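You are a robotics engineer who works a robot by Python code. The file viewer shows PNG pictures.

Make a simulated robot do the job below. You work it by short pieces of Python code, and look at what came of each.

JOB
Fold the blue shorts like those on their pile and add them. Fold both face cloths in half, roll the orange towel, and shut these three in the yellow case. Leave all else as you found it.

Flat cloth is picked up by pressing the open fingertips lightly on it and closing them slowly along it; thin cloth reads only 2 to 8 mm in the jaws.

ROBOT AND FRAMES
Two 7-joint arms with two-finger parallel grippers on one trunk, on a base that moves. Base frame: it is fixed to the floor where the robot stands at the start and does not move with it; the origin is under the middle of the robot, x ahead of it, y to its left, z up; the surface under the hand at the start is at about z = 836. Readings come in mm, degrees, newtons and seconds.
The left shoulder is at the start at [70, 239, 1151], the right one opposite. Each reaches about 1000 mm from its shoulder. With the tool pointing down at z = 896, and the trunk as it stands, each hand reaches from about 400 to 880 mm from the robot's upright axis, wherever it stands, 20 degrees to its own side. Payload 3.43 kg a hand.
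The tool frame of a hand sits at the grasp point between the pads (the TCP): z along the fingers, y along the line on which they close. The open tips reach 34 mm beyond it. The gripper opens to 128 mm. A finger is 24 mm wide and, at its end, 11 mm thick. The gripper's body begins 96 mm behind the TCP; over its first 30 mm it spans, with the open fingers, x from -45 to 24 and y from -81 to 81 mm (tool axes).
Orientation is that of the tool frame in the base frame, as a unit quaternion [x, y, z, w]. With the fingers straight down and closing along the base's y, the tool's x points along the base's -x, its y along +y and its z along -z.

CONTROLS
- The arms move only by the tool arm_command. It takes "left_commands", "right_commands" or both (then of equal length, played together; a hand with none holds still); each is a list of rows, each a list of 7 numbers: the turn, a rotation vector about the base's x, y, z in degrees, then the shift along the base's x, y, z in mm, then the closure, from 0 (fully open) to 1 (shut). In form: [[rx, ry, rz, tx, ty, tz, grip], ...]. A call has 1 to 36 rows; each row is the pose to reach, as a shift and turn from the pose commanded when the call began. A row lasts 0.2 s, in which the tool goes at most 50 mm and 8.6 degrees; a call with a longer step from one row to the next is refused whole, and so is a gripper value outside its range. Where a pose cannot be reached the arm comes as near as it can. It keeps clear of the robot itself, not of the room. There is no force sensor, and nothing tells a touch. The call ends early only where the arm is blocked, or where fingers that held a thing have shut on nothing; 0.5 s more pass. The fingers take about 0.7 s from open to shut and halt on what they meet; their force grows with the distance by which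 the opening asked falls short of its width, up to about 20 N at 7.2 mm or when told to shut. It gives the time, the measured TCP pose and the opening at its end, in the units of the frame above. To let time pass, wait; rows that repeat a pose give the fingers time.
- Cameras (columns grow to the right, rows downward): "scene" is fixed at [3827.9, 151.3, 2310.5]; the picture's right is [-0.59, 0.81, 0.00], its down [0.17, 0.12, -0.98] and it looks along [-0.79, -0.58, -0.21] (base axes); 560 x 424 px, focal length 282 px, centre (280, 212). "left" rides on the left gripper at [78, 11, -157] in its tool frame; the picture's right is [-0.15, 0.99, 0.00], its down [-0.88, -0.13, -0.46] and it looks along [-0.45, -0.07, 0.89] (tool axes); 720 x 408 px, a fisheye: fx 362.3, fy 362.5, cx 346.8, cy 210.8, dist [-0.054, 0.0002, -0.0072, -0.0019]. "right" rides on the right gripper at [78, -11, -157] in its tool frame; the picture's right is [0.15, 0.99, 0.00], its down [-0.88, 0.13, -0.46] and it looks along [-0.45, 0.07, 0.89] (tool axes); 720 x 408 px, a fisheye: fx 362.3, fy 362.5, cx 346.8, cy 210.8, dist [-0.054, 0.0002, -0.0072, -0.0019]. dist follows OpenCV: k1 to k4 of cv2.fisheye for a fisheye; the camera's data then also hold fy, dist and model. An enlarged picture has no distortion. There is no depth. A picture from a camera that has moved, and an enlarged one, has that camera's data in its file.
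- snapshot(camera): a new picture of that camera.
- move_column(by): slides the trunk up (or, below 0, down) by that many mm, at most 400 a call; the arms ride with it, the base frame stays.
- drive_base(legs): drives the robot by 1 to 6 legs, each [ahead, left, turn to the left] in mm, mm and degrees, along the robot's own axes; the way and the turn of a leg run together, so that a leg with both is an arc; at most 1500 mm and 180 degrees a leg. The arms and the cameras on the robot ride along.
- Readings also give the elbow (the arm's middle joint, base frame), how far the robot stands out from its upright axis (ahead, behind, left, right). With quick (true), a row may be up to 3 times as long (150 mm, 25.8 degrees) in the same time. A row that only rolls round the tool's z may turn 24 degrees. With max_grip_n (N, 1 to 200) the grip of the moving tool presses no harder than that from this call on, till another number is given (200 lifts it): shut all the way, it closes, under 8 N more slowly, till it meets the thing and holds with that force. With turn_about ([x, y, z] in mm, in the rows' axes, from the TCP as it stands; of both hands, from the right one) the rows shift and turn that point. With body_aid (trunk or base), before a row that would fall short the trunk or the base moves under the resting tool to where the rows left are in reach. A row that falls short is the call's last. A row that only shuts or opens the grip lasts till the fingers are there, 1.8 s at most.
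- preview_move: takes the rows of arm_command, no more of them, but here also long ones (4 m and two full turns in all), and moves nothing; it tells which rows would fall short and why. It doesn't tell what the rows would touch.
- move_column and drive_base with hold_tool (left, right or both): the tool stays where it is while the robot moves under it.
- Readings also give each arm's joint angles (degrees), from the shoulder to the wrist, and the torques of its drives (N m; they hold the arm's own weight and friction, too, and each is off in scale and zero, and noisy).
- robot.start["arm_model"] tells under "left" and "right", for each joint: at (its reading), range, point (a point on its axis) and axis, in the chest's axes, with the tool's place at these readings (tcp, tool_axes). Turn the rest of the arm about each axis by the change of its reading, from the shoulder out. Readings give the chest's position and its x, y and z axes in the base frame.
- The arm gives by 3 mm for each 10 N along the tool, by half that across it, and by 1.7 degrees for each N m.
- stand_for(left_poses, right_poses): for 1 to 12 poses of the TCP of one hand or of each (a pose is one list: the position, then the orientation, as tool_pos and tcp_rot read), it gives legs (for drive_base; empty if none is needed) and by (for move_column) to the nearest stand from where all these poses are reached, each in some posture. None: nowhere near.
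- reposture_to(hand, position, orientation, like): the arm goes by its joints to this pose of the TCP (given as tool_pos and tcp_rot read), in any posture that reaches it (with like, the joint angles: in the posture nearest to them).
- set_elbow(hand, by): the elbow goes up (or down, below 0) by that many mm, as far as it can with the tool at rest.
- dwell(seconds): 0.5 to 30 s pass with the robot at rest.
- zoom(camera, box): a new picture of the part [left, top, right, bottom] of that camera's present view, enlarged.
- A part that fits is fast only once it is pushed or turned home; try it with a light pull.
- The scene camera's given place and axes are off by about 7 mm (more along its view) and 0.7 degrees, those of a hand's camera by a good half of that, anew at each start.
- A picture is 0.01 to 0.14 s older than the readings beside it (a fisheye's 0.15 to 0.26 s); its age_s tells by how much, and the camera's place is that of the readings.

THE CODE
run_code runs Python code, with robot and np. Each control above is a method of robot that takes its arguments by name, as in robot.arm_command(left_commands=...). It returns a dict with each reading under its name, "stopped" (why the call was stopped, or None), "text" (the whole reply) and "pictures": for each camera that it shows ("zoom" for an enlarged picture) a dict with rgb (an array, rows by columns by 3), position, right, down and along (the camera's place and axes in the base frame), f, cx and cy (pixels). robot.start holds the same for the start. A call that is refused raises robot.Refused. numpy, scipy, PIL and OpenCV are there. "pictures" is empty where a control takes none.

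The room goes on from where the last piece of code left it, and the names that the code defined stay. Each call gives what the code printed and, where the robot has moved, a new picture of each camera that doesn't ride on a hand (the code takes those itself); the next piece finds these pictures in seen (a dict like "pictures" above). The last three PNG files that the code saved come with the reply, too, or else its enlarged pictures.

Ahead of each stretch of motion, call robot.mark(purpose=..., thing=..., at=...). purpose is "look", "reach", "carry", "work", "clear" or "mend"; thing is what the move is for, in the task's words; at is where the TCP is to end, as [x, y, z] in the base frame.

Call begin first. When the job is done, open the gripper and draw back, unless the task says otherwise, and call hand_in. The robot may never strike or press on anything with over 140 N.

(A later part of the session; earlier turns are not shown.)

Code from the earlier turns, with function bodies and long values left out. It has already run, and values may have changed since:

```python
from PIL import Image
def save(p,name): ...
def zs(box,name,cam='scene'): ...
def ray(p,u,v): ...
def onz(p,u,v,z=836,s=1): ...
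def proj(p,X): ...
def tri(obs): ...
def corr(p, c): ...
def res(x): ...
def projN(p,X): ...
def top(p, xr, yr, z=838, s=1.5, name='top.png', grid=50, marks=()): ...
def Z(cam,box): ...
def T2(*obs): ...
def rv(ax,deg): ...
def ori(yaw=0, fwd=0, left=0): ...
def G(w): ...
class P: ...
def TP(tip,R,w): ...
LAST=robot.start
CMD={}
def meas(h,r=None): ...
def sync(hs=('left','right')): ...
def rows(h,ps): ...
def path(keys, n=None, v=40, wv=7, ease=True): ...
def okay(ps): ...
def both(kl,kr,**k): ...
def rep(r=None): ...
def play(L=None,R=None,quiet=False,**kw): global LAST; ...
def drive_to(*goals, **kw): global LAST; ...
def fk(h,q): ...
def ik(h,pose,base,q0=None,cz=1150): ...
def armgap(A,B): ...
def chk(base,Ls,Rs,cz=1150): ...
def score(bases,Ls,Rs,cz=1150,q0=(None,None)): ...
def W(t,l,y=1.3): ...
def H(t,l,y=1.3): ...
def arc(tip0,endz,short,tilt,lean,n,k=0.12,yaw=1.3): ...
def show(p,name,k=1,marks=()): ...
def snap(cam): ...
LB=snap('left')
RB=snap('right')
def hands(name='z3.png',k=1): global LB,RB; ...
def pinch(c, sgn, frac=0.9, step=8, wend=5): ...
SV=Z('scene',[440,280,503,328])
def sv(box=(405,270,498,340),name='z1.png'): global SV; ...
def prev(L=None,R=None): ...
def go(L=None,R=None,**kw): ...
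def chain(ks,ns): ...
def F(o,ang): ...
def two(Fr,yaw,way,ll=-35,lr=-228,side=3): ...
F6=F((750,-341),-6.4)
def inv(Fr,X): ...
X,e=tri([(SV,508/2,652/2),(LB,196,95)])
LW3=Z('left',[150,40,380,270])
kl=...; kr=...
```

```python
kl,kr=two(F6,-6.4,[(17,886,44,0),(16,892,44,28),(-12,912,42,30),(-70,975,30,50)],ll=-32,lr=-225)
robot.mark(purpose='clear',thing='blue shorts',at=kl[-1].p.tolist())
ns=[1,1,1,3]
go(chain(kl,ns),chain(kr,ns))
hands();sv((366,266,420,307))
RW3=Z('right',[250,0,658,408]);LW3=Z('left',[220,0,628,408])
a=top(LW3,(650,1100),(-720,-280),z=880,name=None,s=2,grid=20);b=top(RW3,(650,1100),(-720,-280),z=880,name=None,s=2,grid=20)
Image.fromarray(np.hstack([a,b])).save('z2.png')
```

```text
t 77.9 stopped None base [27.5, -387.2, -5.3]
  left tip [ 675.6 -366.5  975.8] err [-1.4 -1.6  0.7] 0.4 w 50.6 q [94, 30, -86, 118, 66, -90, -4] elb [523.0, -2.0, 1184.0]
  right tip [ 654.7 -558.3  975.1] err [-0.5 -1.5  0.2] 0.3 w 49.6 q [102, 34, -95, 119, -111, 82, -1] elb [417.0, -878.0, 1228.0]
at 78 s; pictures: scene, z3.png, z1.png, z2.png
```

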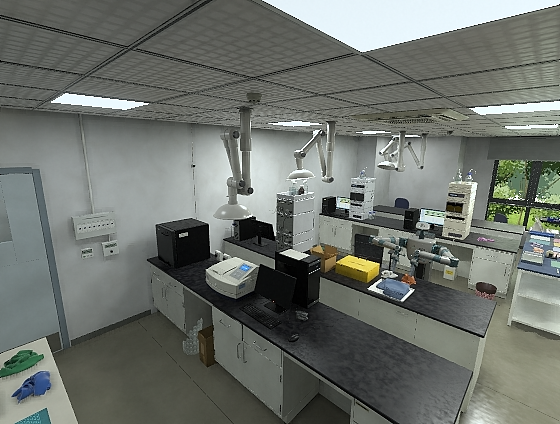

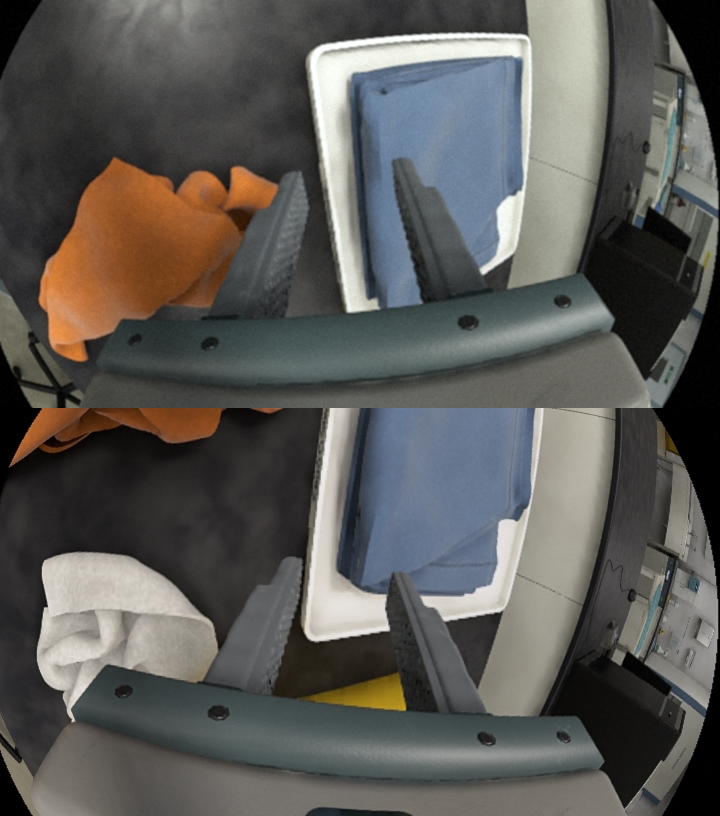

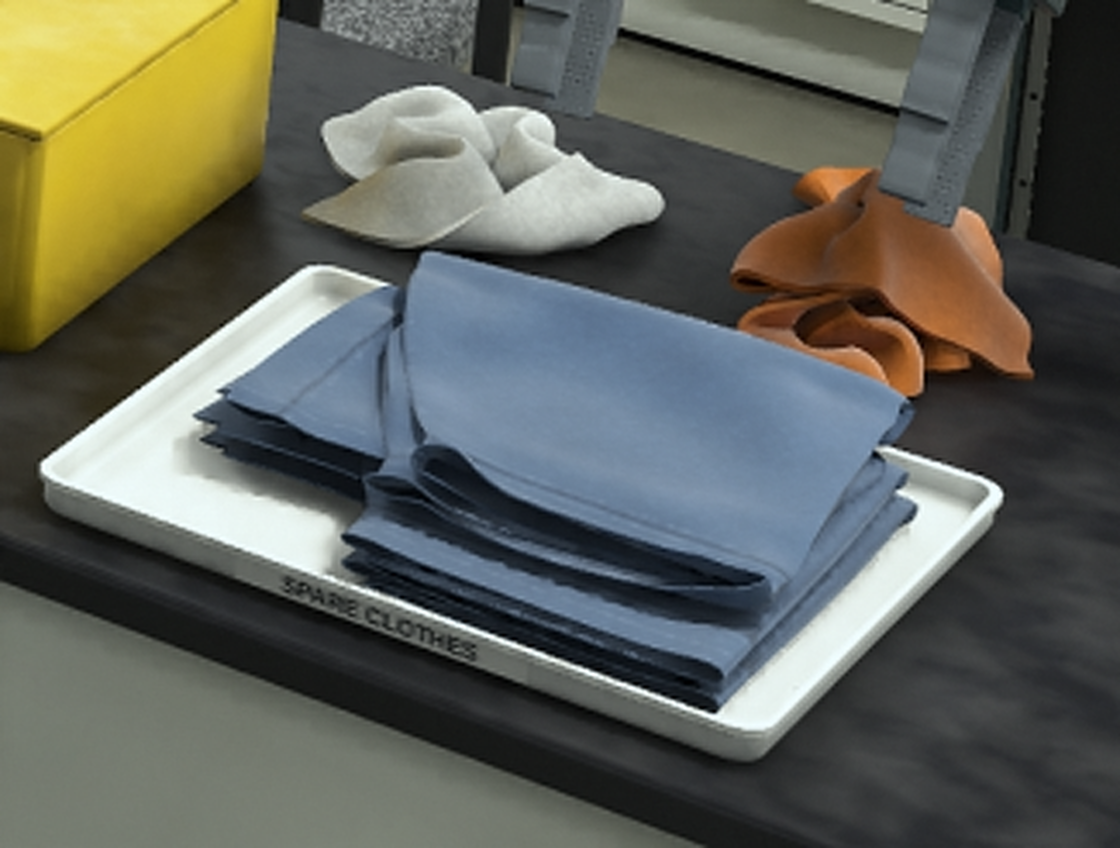

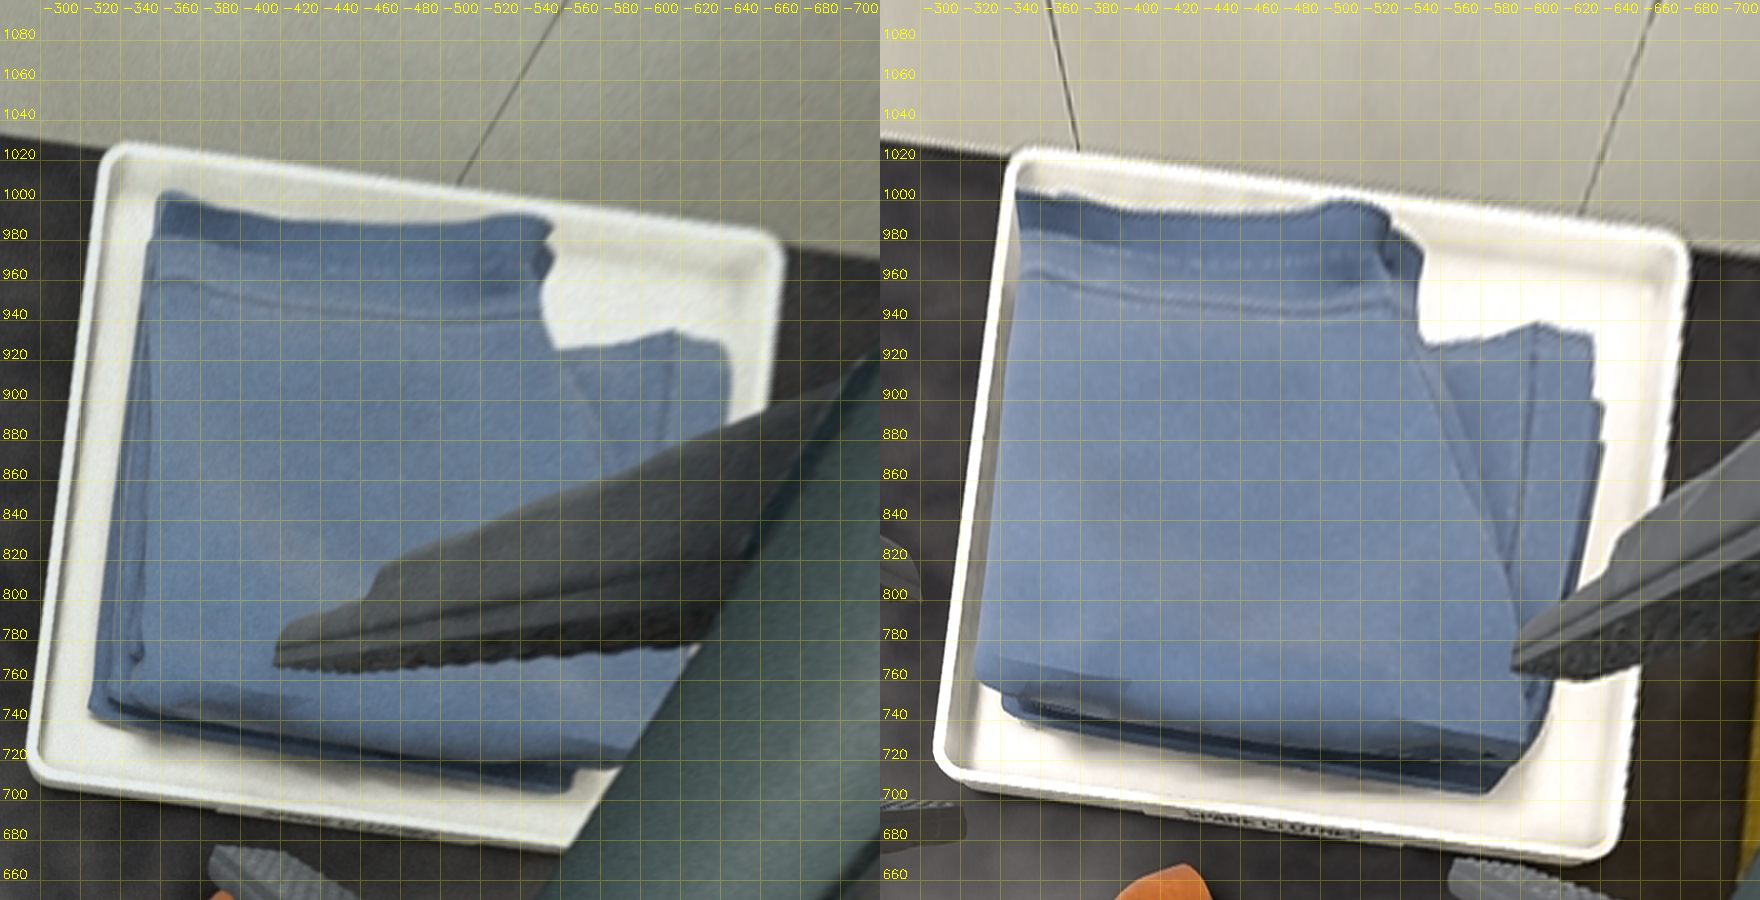

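```python
sv((332,250,384,289));CS=SV
RW3=Z('right',[150,0,558,408]);show(RW3,'z2.png',2)
```

```text
at 78 s; pictures: z1.png, z2.png
```

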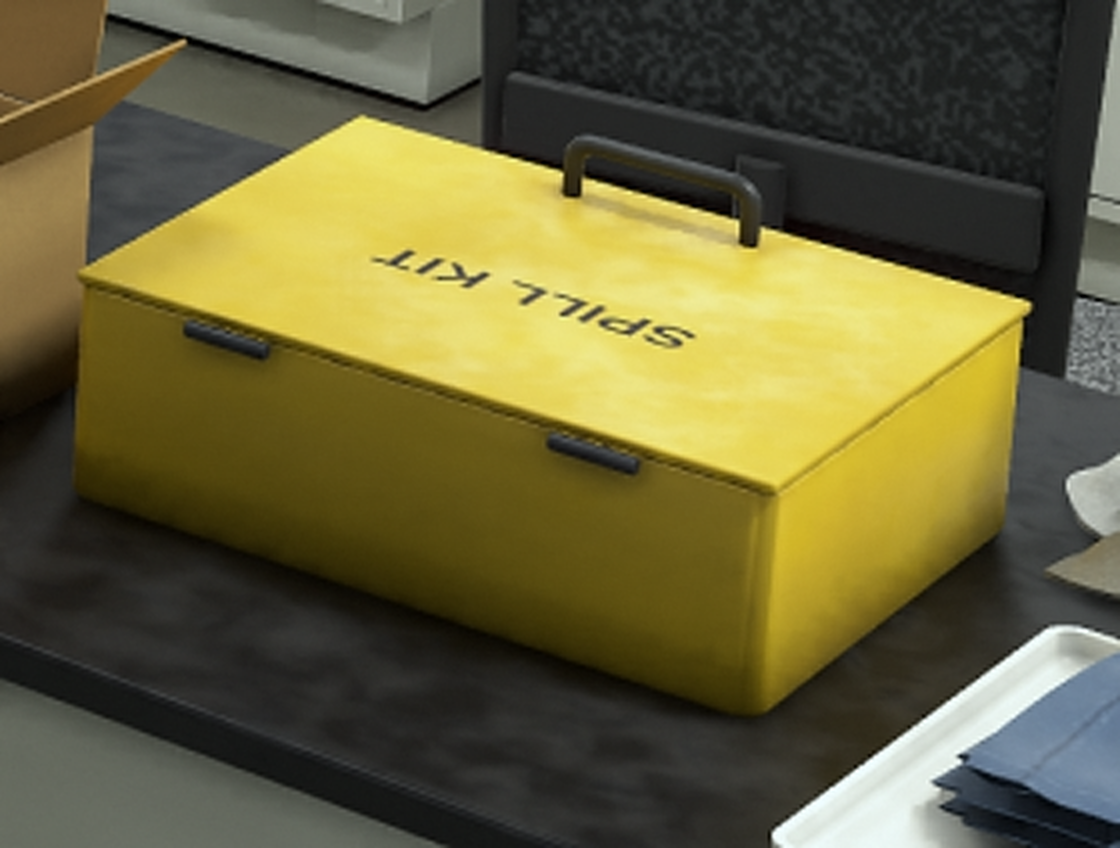

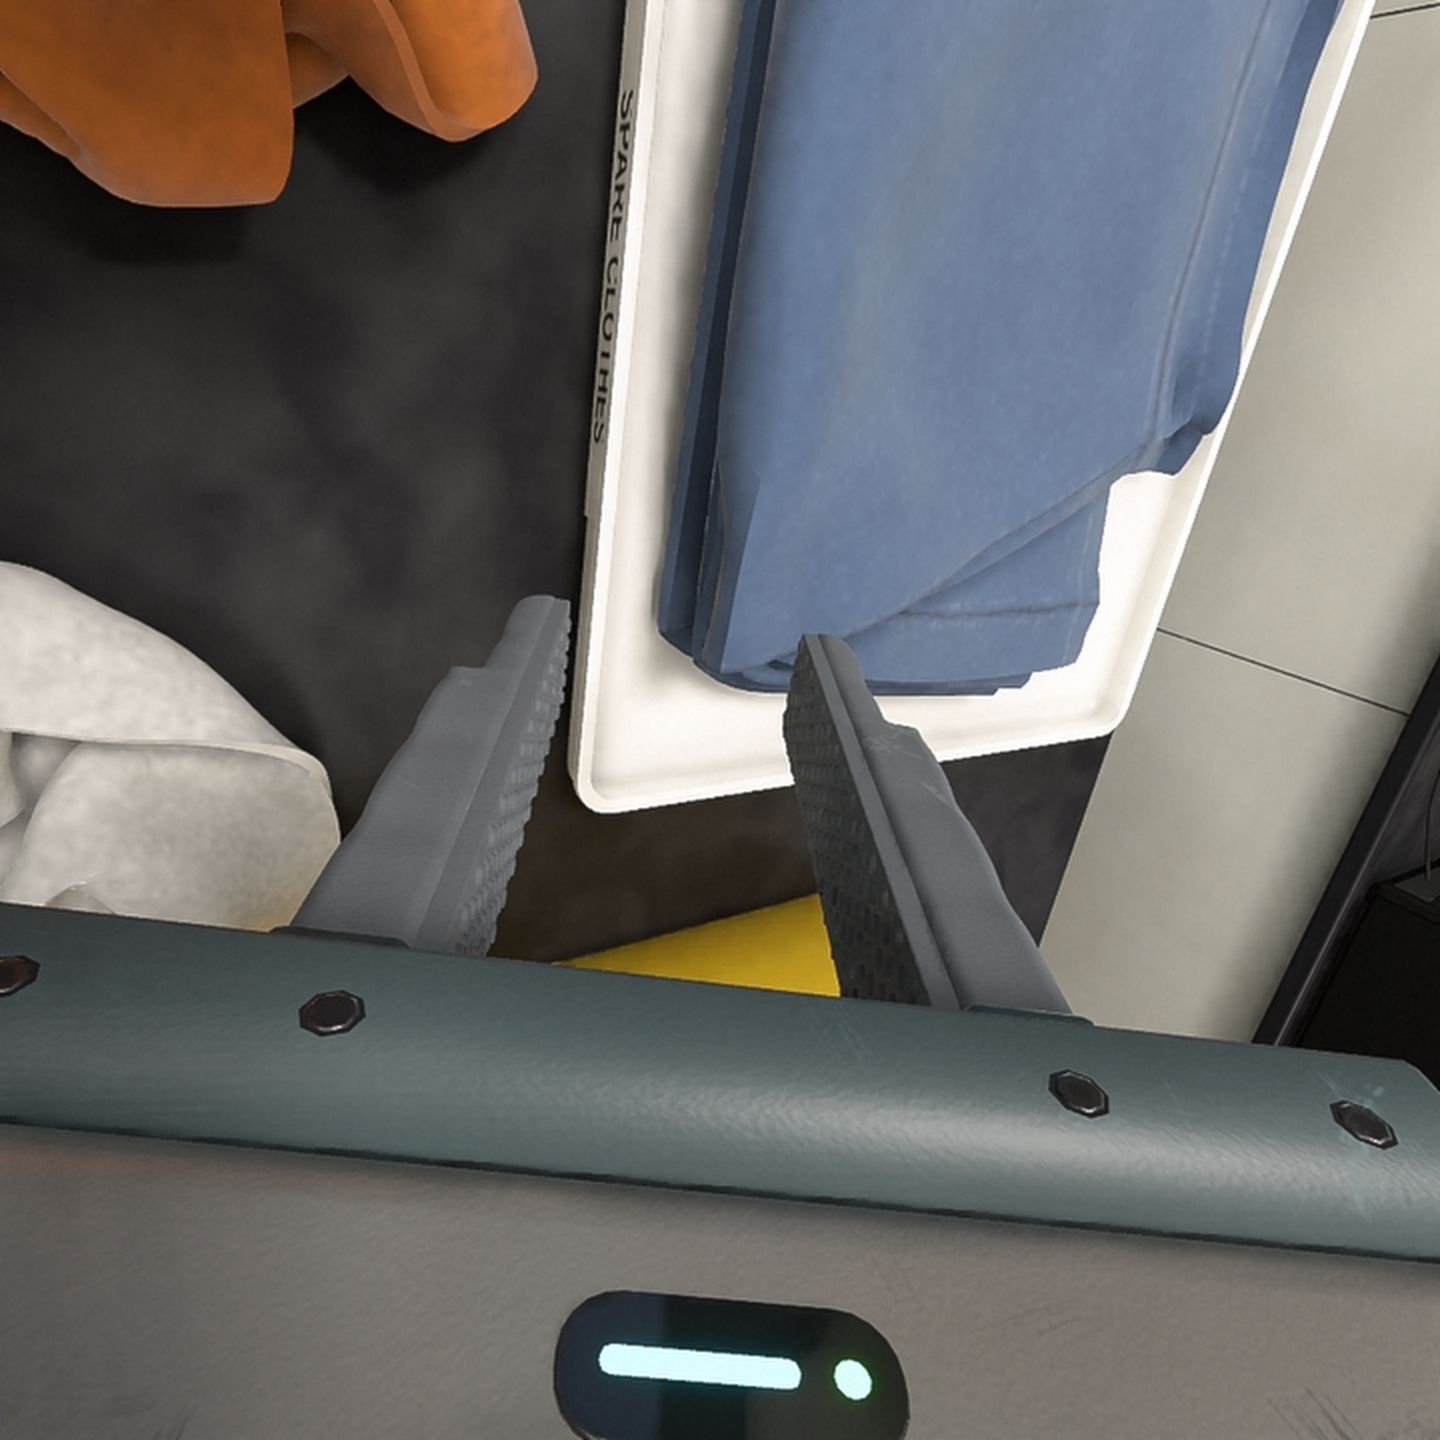

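```python
for z in (966,970):
    print(z,[onz(CS,*uv,z,2) for uv in [(80,272),(778,487),(1031,303),(362,115)]],'posts',onz(CS,571,195,z,2),onz(CS,749,244,z,2))
print('bottom',[onz(CS,*uv,836,2) for uv in [(76,495),(762,714),(1005,530)]])
def onplane(p,u,v,P0,n,s=1):
    o,d=ray(p,u/s,v/s);n=np.array(n,float);return (o+d*((np.array(P0)-o)@n)/(d@n)).round(1)
nx=rv([0,0,1],-5.9).apply([1,0,0])
pb=onz(CS,749,244,968,2)
print('bar',onplane(CS,600,147,pb,nx,2),onplane(CS,725,180,pb,nx,2))
pb2=onz(CS,778,487,968,2)+5*nx
print('hinge',onplane(CS,187,330,pb2,nx,2),onplane(CS,637,465,pb2,nx,2))
```

```text
966 [array([  798.2, -1189.8,   966. ]), array([ 839.1, -772.9,  966. ]), array([ 508.9, -742.6,  966. ]), array([  466.4, -1159.1,   966. ])] posts [  512.8 -1009.6   966. ] [ 522.  -899.8  966. ]
970 [array([  807.2, -1185.8,   970. ]), array([ 847.9, -770.1,  970. ]), array([ 518.7, -739.9,  970. ]), array([  476.4, -1155.2,   970. ])] posts [  522.7 -1006.2   970. ] [ 531.8 -896.7  970. ]
bottom [array([  808.7, -1179.6,   836. ]), array([ 836.6, -771.8,  836. ]), array([ 528.8, -739.6,  836. ])]
bar [ 517.1 -993.1 1001.4] [ 525.1 -915.7 1002.4]
hinge [  812.8 -1117.1   954.8] [ 840.7 -847.7  958.2]
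at 78 s; pictures: none, as the robot has not moved
```

```python
F7=F((828,-985),-5.6);HZ=956.5
BAR=[-310.,45.]
def lid(th,t,w,l=10,side=0,lift=0):
    a=np.radians(th);s=BAR[0]*np.cos(a)+BAR[1]*np.sin(a);h=-BAR[0]*np.sin(a)+BAR[1]*np.cos(a)
    R=rv([0,0,1],-5.6)*ori(-90,t,side)
    return P(F7(s,l,HZ+h)-R.apply([0,0,14+lift]),R,w)
for b,cz in [((5,-620,25),1330),((10,-580,30),1350),((10,-560,20),1400)]:
    print(b,cz);ps=[lid(0,0,40),lid(30,0,0),lid(60,5,0),lid(90,12,0),lid(105,12,0)];chk(b,[None]*5,ps,cz)
print(ps)
```

```text
(5, -620, 25) 1330
R 0 [90, 99, -105, 132, -100, 79, -26] 
R 0 [103, 94, -91, 121, -84, 101, -32] 
R 0 [109, 80, -87, 96, -88, 109, -44] 
R 0 [109, 65, -89, 61, -97, 99, -64] 
R 0 [105, 47, -90, 21, -98, 92, -86] 
(10, -580, 30) 1350
R 0 [87, 112, -107, 130, -102, 75, -35] 
R 0 [95, 107, -85, 121, -86, 99, -40] 
R 0 [101, 92, -78, 97, -91, 110, -50] 
R 0 [103, 76, -80, 64, -102, 101, -69] 
R 0 [103, 60, -82, 30, -105, 93, -86] 
(10, -560, 20) 1400
R 0 [85, 95, -112, 123, -105, 67, -33] 
R 0 [98, 93, -98, 117, -90, 91, -41] 
R 0 [105, 80, -93, 94, -90, 98, -51] 
R 0 [103, 63, -93, 58, -94, 89, -70] 
R 6 [98, 41, -91, 10, -92, 84, -96] 
[P([ 520.5 -944.8 1015.5],tip=[ 520.5 -944.8  981.5],z=[ 0.  0. -1.],y=[ 1.  -0.1  0. ],w=40), P([ 584.2 -951.  1164.5],tip=[ 584.2 -951.  1130.5],z=[ 0.  0. -1.],y=[ 1.  -0.1  0. ],w=0), P([ 712.3 -963.6 1261.4],tip=[ 715.2 -963.9 1227.5],z=[ 0.09 -0.01 -1.  ],y=[ 0.99 -0.1   0.09],w=0), P([ 870.9 -979.2 1280.2],tip=[ 877.9 -979.8 1246.9],z=[ 0.21 -0.02 -0.98],y=[ 0.97 -0.1   0.21],w=0), P([ 949.2 -986.8 1258. ],tip=[ 956.2 -987.5 1224.7],z=[ 0.21 -0.02 -0.98],y=[ 0.97 -0.1   0.21],w=0)]
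at 78 s; pictures: none, as the robot has not moved
```

```python
b=(3,-640,42)
ps=[lid(0,0,40,20,-20),lid(30,0,0,20,-20),lid(60,0,0,20,-20),lid(90,0,0,20,-20),lid(100,0,0,20,-20),lid(108,0,0,20,-20)];chk(b,[None]*6,ps,1350)
def column(by,**kw):
    global LAST
    LAST=robot.move_column(by=by,**kw);sync();rep();print('chest',LAST['chest position'])
robot.mark(purpose='reach',thing='yellow case',at=ps[0].p.tolist())
column(190)
drive_to(b)
```

```text
R 0 [81, 108, -108, 139, -112, 91, -8] 
R 0 [90, 108, -84, 131, -93, 114, -21] 
R 0 [38, 103, -29, 103, -90, 114, -39] 
R 0 [-25, 118, 4, 62, -75, 92, -64] 
R 0 [-45, 122, 12, 41, -67, 90, -76] 
R 8 [-65, 129, 0, 16, -40, 89, -91] 
t 81.2 stopped None base [27.5, -387.2, -5.3]
  left tip [ 676.1 -366.1 1164.9] err [0. 0. 0.] 0.0 w 50.6 q [94, 30, -86, 118, 66, -89, -3] elb [523.0, -2.0, 1374.0]
  right tip [ 654.7 -557.9 1164.2] err [0. 0. 0.] 0.0 w 49.6 q [102, 34, -96, 119, -111, 82, -1] elb [417.0, -877.0, 1419.0]
chest [34.4, -384.8, 1344.6]
legs [[-105.8, -239.0, 47.3]]
t 83.9 stopped None base [4.3, -640.4, 42.3]
  left tip [ 425.1 -145.3 1165. ] err [0. 0. 0.] 0.0 w 50.6 q [94, 30, -86, 118, 66, -89, -4] elb [52.0, -15.0, 1374.0]
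  right tip [ 553.  -289.6 1164.9] err [0. 0. 0.] 0.0 w 49.6 q [102, 34, -96, 119, -111, 82, -1] elb [631.0, -681.0, 1419.0]
at 84 s; pictures: scene
```

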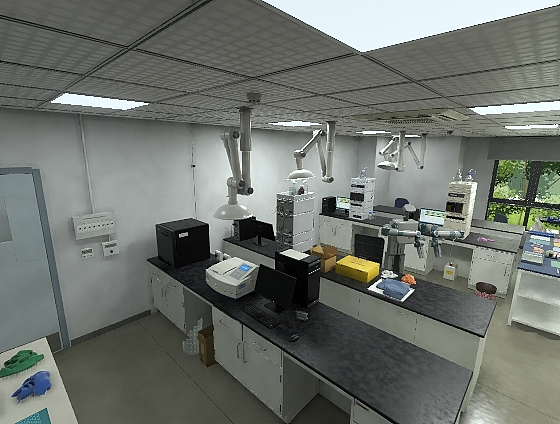

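```python
g0=lid(0,0,44,12,0,lift=75)
kr=[CMD['right'],P([570,-640,1150],rv([0,0,1],-20)*ori(-58,12,0),46),g0]
Rp=path(kr);print(len(Rp));go(None,Rp)
hands();RW3=Z('right',[150,0,558,408]);show(RW3,'z2.png',1.5,marks=[F7(-310,0,1001.5),[524,-899,967],[515,-1009,967],[511,-742,967]])
```

```text
17
t 88.6 stopped None base [4.3, -640.4, 42.3]
  left tip [ 425.8 -147.2 1165.8] err [ 0.7 -2.   0.8] 0.2 w 50.6 q [94, 30, -86, 117, 66, -89, -4] elb [52.0, -15.0, 1373.0]
  right tip [ 521.4 -944.1 1056.8] err [ 0.7 -1.2  0.3] 0.3 w 43.5 q [101, 127, -97, 138, -94, 96, -32] elb [288.0, -1190.0, 1295.0]
at 89 s; pictures: scene, z3.png, z2.png
```

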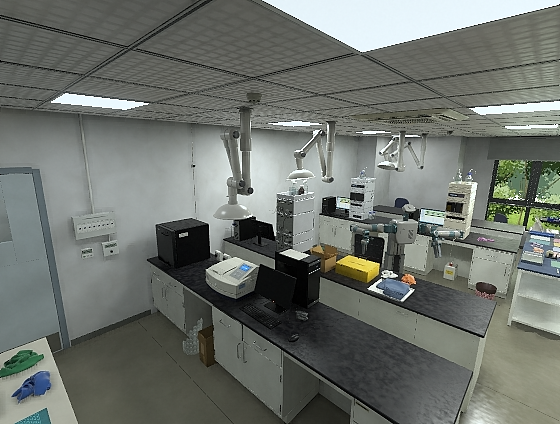

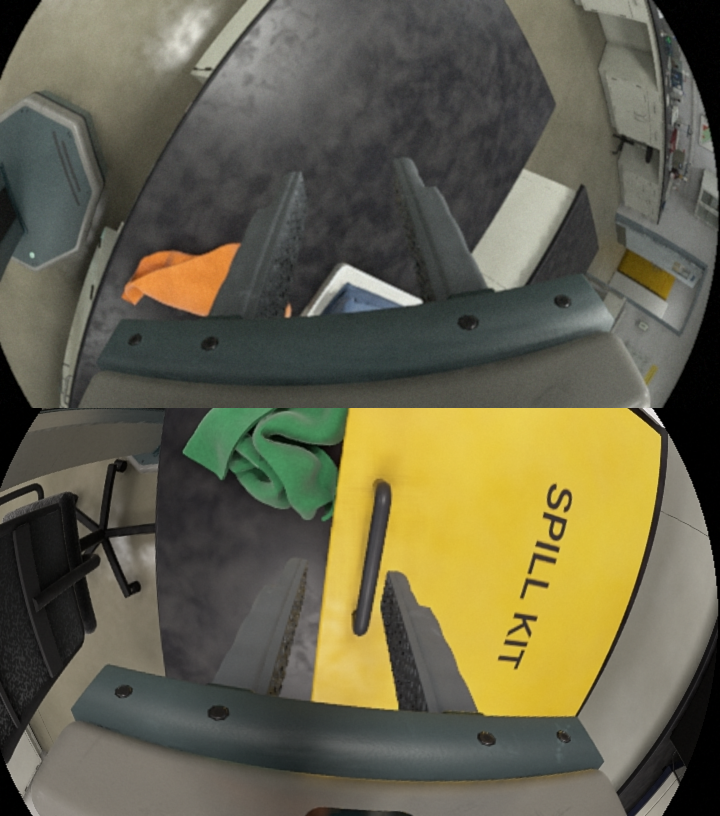

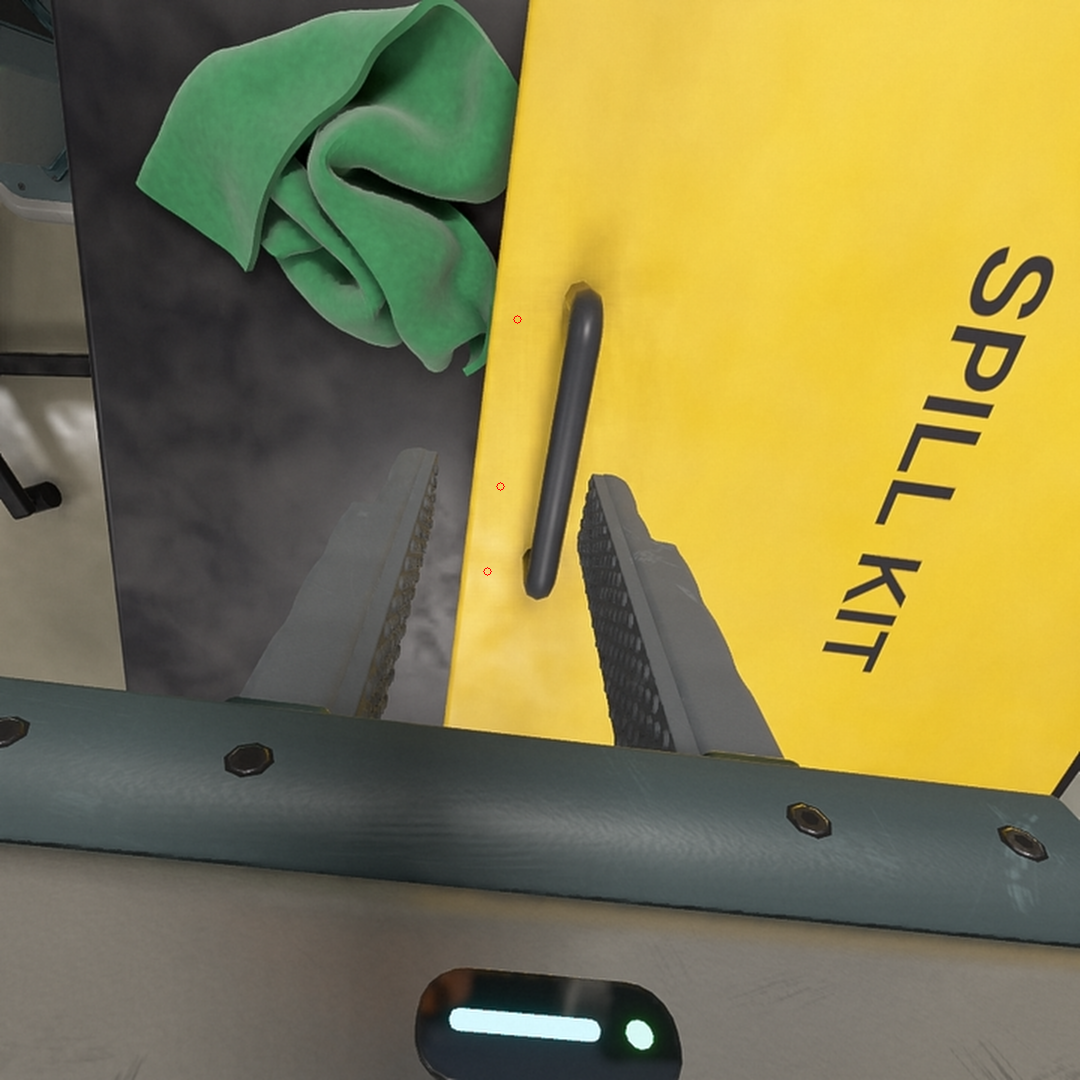

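```python
print('post1',tri([(RW3,582/1.5,296/1.5),(CS,749/2,242/2)]))
print('post2',tri([(RW3,535/1.5,556/1.5),(CS,571/2,193/2)]))
print('bar1',tri([(RW3,586/1.5,325/1.5),(CS,735/2,183/2)]))
print('bar2',tri([(RW3,542/1.5,580/1.5),(CS,585/2,145/2)]))
RW4=Z('right',[0,0,408,408]);show(RW4,'z2.png',2)
print('far-left corner',tri([(RB,661,434-408),(CS,778/2,487/2)]))
top(RW4,(250,900),(-1300,-600),z=974,name='z1.png',s=1.6);
```

```text
post1 (array([ 547.6, -890. ,  977.6]), [1.7, 1.7])
post2 (array([ 536.3, -999. ,  975.8]), [2.6, 2.6])
bar1 (array([ 547. , -898.3, 1010.5]), [4.3, 4.3])
bar2 (array([ 537.6, -993.1, 1007.8]), [2.0, 2.0])
far-left corner (array([ 859.3, -764.5,  975.4]), [2.0, 2.0])
at 89 s; pictures: z2.png, z1.png
```

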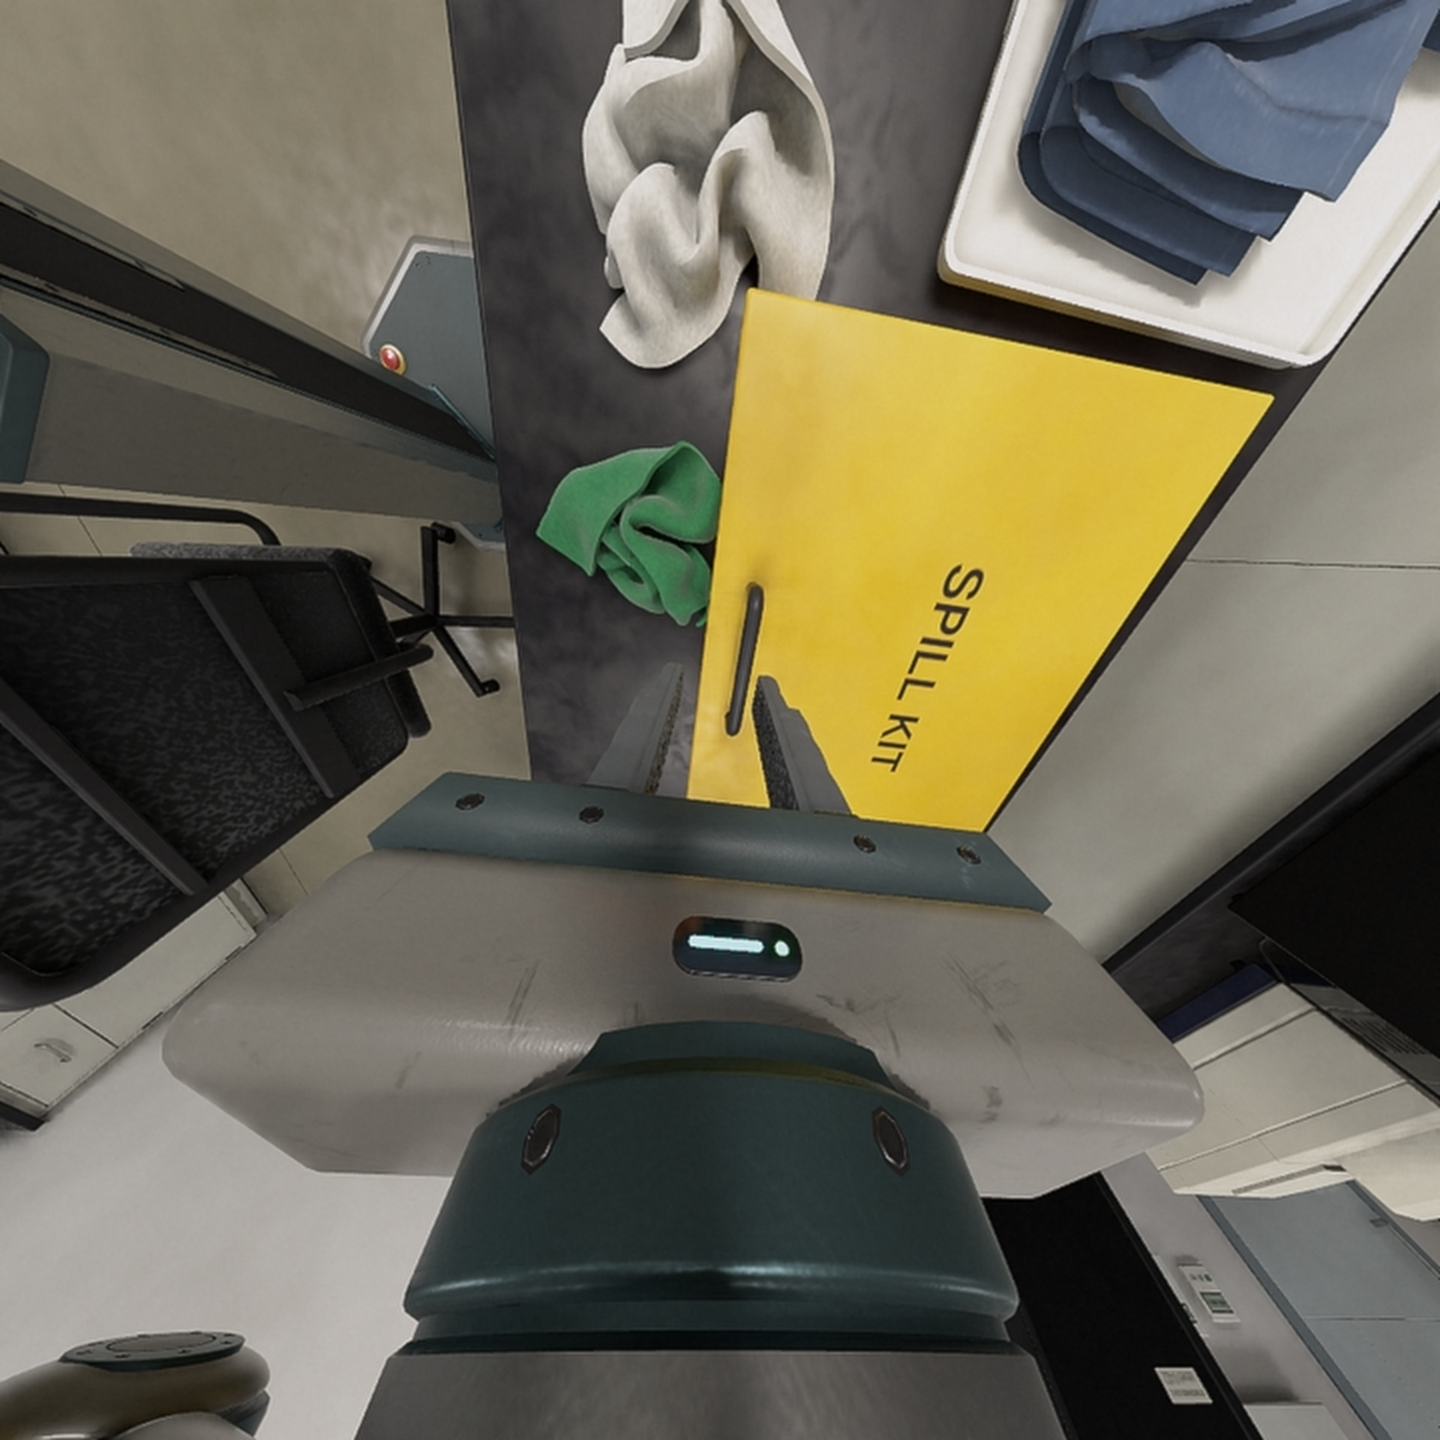

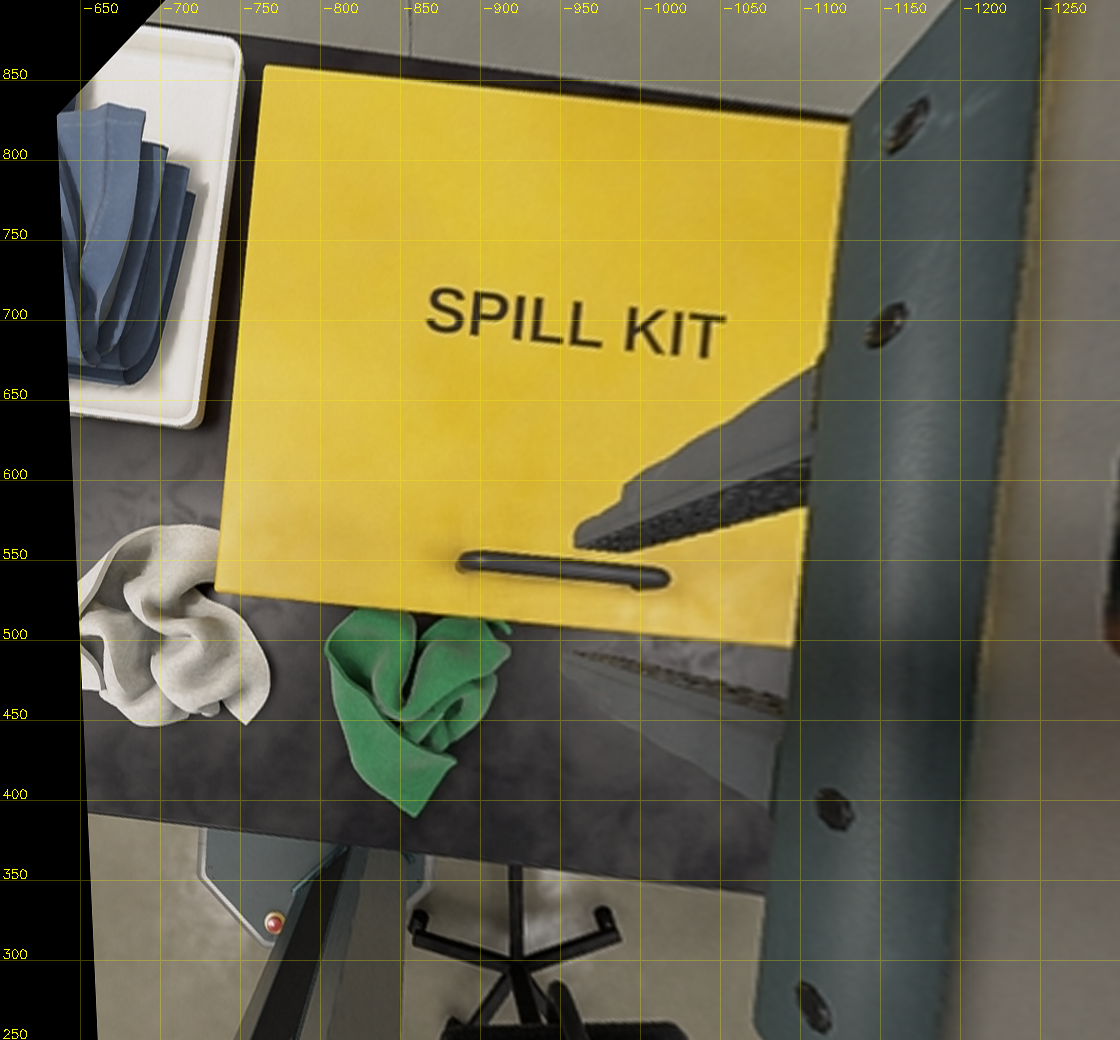

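```python
pb2=np.array([864,-765,964]);print(onplane(CS,187,330,pb2,nx,2),onplane(CS,637,465,pb2,nx,2))
F7=F((843,-975.5),-5.5);HZ=964;BAR=[-303.4,45.]
g=lid(0,0,40,8)
robot.mark(purpose='reach',thing='yellow case',at=g.p.tolist())
Rp=path([CMD['right'],lid(0,0,42,8,lift=35),g],v=28)+[g.sh(w=0)]
go(None,Rp,max_grip_n=12)
ps=[lid(t,0,0,8) for t in (2,5,10,16,23,30,37,43,46)]
robot.mark(purpose='work',thing='yellow case',at=ps[-1].p.tolist())
go(None,ps);hands();sv((325,225,405,286))
```

```text
[  828.3 -1110.5   961.7] [ 856.  -842.6  965.2]
t 91.0 stopped None base [4.3, -640.3, 42.3]
  left tip [ 425.7 -147.  1165.6] err [ 0.6 -1.8  0.6] 0.2 w 50.6 q [94, 30, -86, 117, 66, -89, -4] elb [52.0, -15.0, 1374.0]
  right tip [ 541.1 -939.3  988.7] err [-0.6 -0.8 -0.3] 0.3 w 11.8 q [102, 125, -111, 133, -103, 86, -32] elb [307.0, -1185.0, 1288.0]
t 93.4 stopped None base [4.3, -640.4, 42.3]
  left tip [ 425.2 -147.1 1165.9] err [ 0.1 -1.9  0.9] 0.2 w 50.6 q [94, 31, -86, 117, 66, -89, -4] elb [52.0, -15.0, 1375.0]
  right tip [ 665.4 -951.6 1194.1] err [-0.7 -1.2  0.6] 0.2 w 11.8 q [76, 112, -62, 110, -80, 102, -41] elb [401.0, -1154.0, 1392.0]
at 93 s; pictures: scene, z3.png, z1.png
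```

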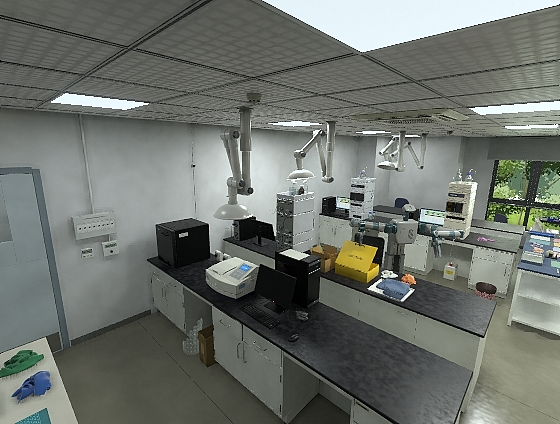

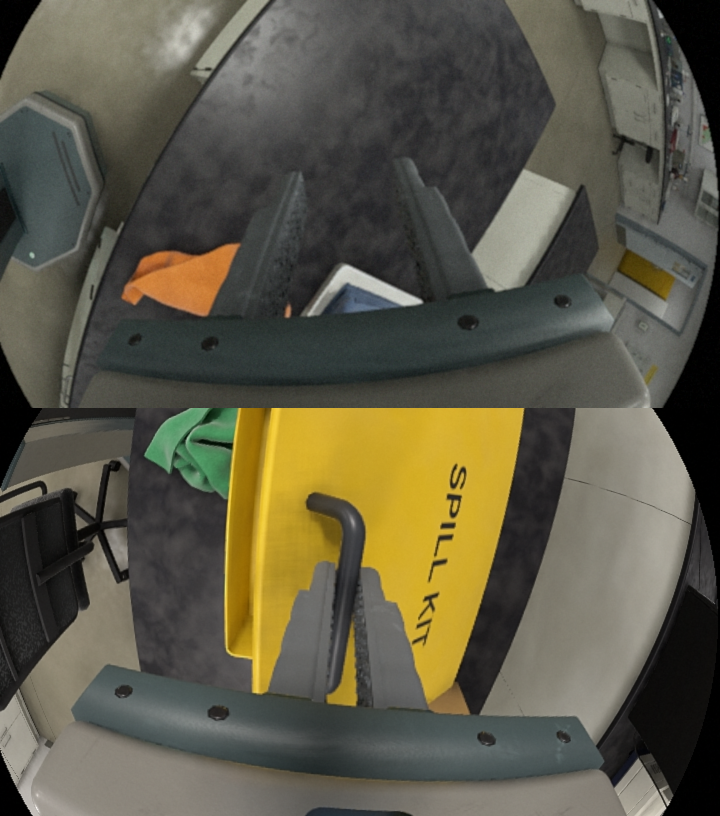

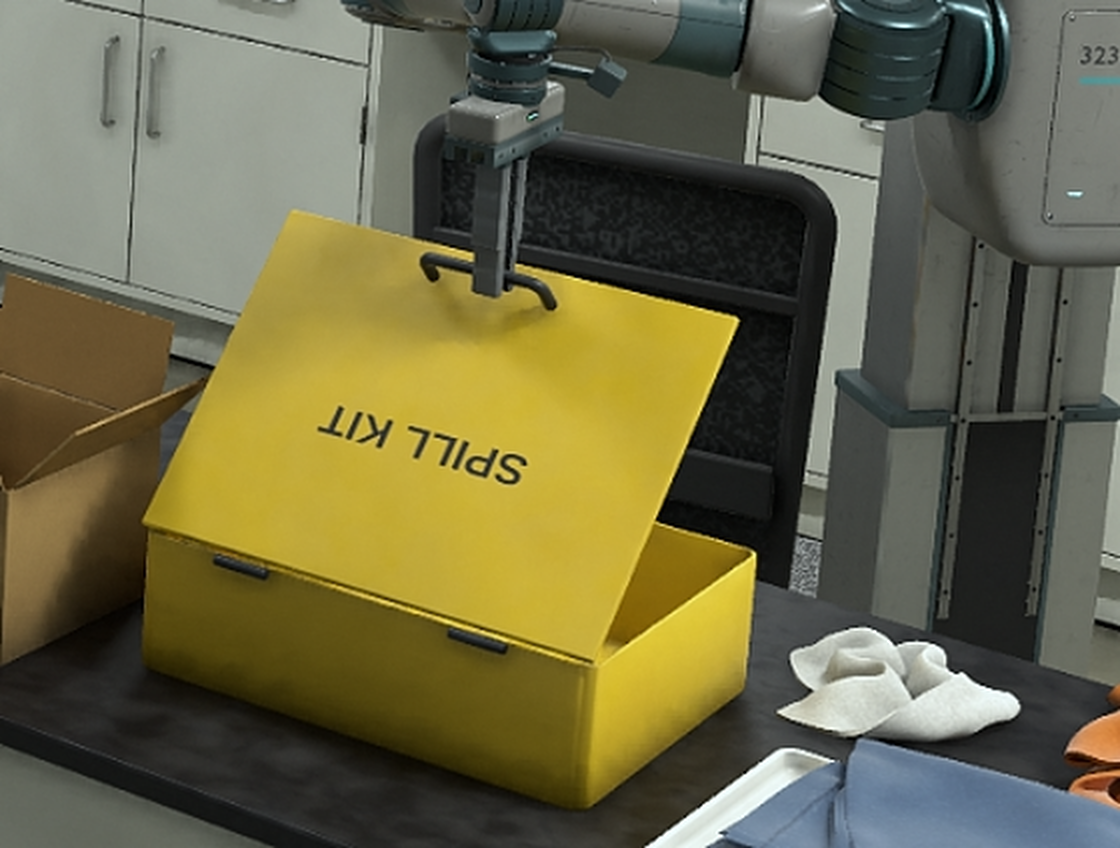

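```python
ps=[lid(t,f,0,8,s) for t,f,s in ((51,0,0),(58,1,-1),(65,2,-3),(72,3,-6),(79,4,-9),(86,4,-12),(91,4,-14),(95,4,-16),(98,4,-17))]
robot.mark(purpose='work',thing='yellow case',at=ps[-1].p.tolist())
print(prev(None,ps+[lid(101,4,0,8,-19),lid(104,4,0,8,-21),lid(107,4,0,8,-23)]))
go(None,ps);hands();sv((325,215,415,286))
```

```text
True
t 96.8 stopped None base [4.4, -640.4, 42.3]
  left tip [ 424.8 -147.3 1166.1] err [-0.3 -2.1  1.1] 0.2 w 50.6 q [94, 31, -86, 118, 66, -89, -4] elb [52.0, -15.0, 1376.0]
  right tip [ 932.5 -982.7 1244.9] err [ 1.3 -0.9  5.8] 0.8 w 12.2 q [-37, 118, 17, 46, -76, 90, -73] elb [580.0, -945.0, 1492.0]
at 97 s; pictures: scene, z3.png, z1.png
```

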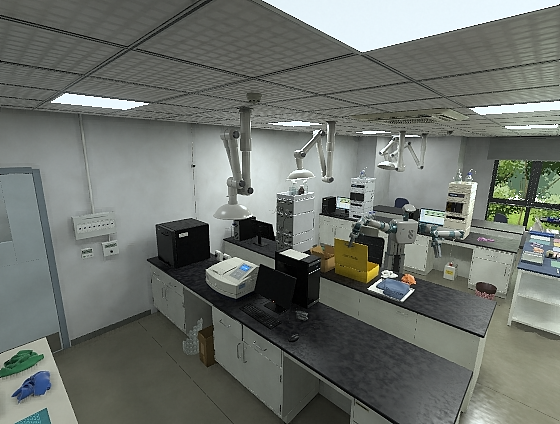

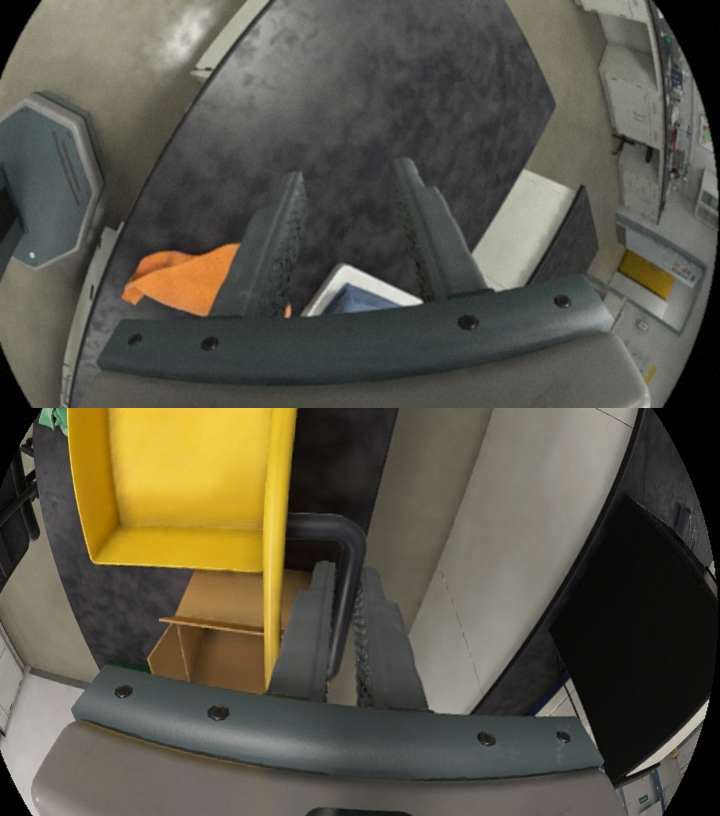

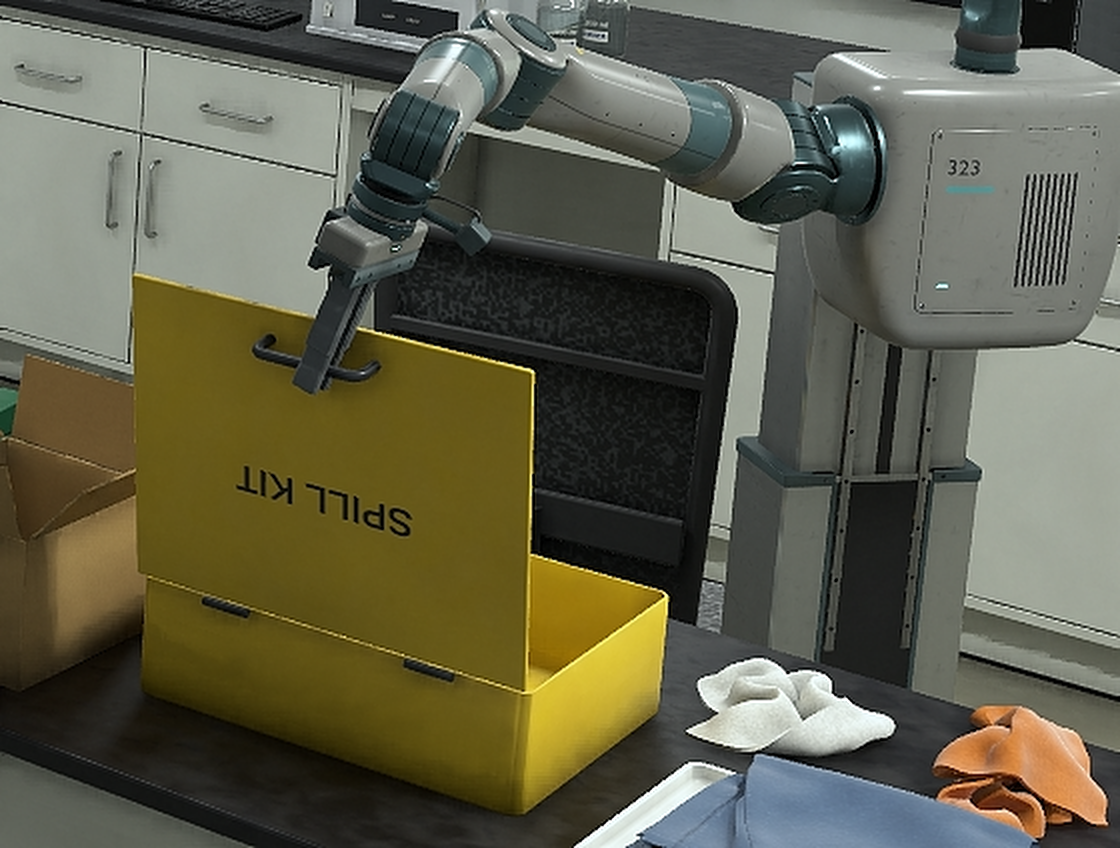

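```python
print('case corner',onz(SV,520,812,836,2),onz(SV,143,690,836,2))
c=meas('right');c.w=0
ex=F7(1,0,0)-F7(0,0,0)
robot.mark(purpose='clear',thing='yellow case',at=(c.p+ex*14).tolist())
go(None,[c.sh((0,0,1),w=0),c.sh(ex*5+[0,0,1],w=21),c.sh(ex*10+[0,0,1],w=30),c.sh(ex*14+[0,0,1],w=38)],max_grip_n=200)
hands();sv((325,215,415,286))
```

```text
case corner [ 842.2 -778.2  836. ] [  811.4 -1184.2   836. ]
t 98.8 stopped None base [4.4, -640.4, 42.3]
  left tip [ 425.8 -147.1 1165.8] err [ 0.7 -1.9  0.8] 0.2 w 50.6 q [94, 31, -86, 118, 66, -89, -4] elb [51.0, -15.0, 1376.0]
  right tip [ 947.3 -985.6 1245.6] err [ 0.9 -1.4 -0.3] 0.4 w 38.1 q [-43, 120, 19, 40, -73, 90, -76] elb [591.0, -924.0, 1487.0]
at 99 s; pictures: scene, z3.png, z1.png
```

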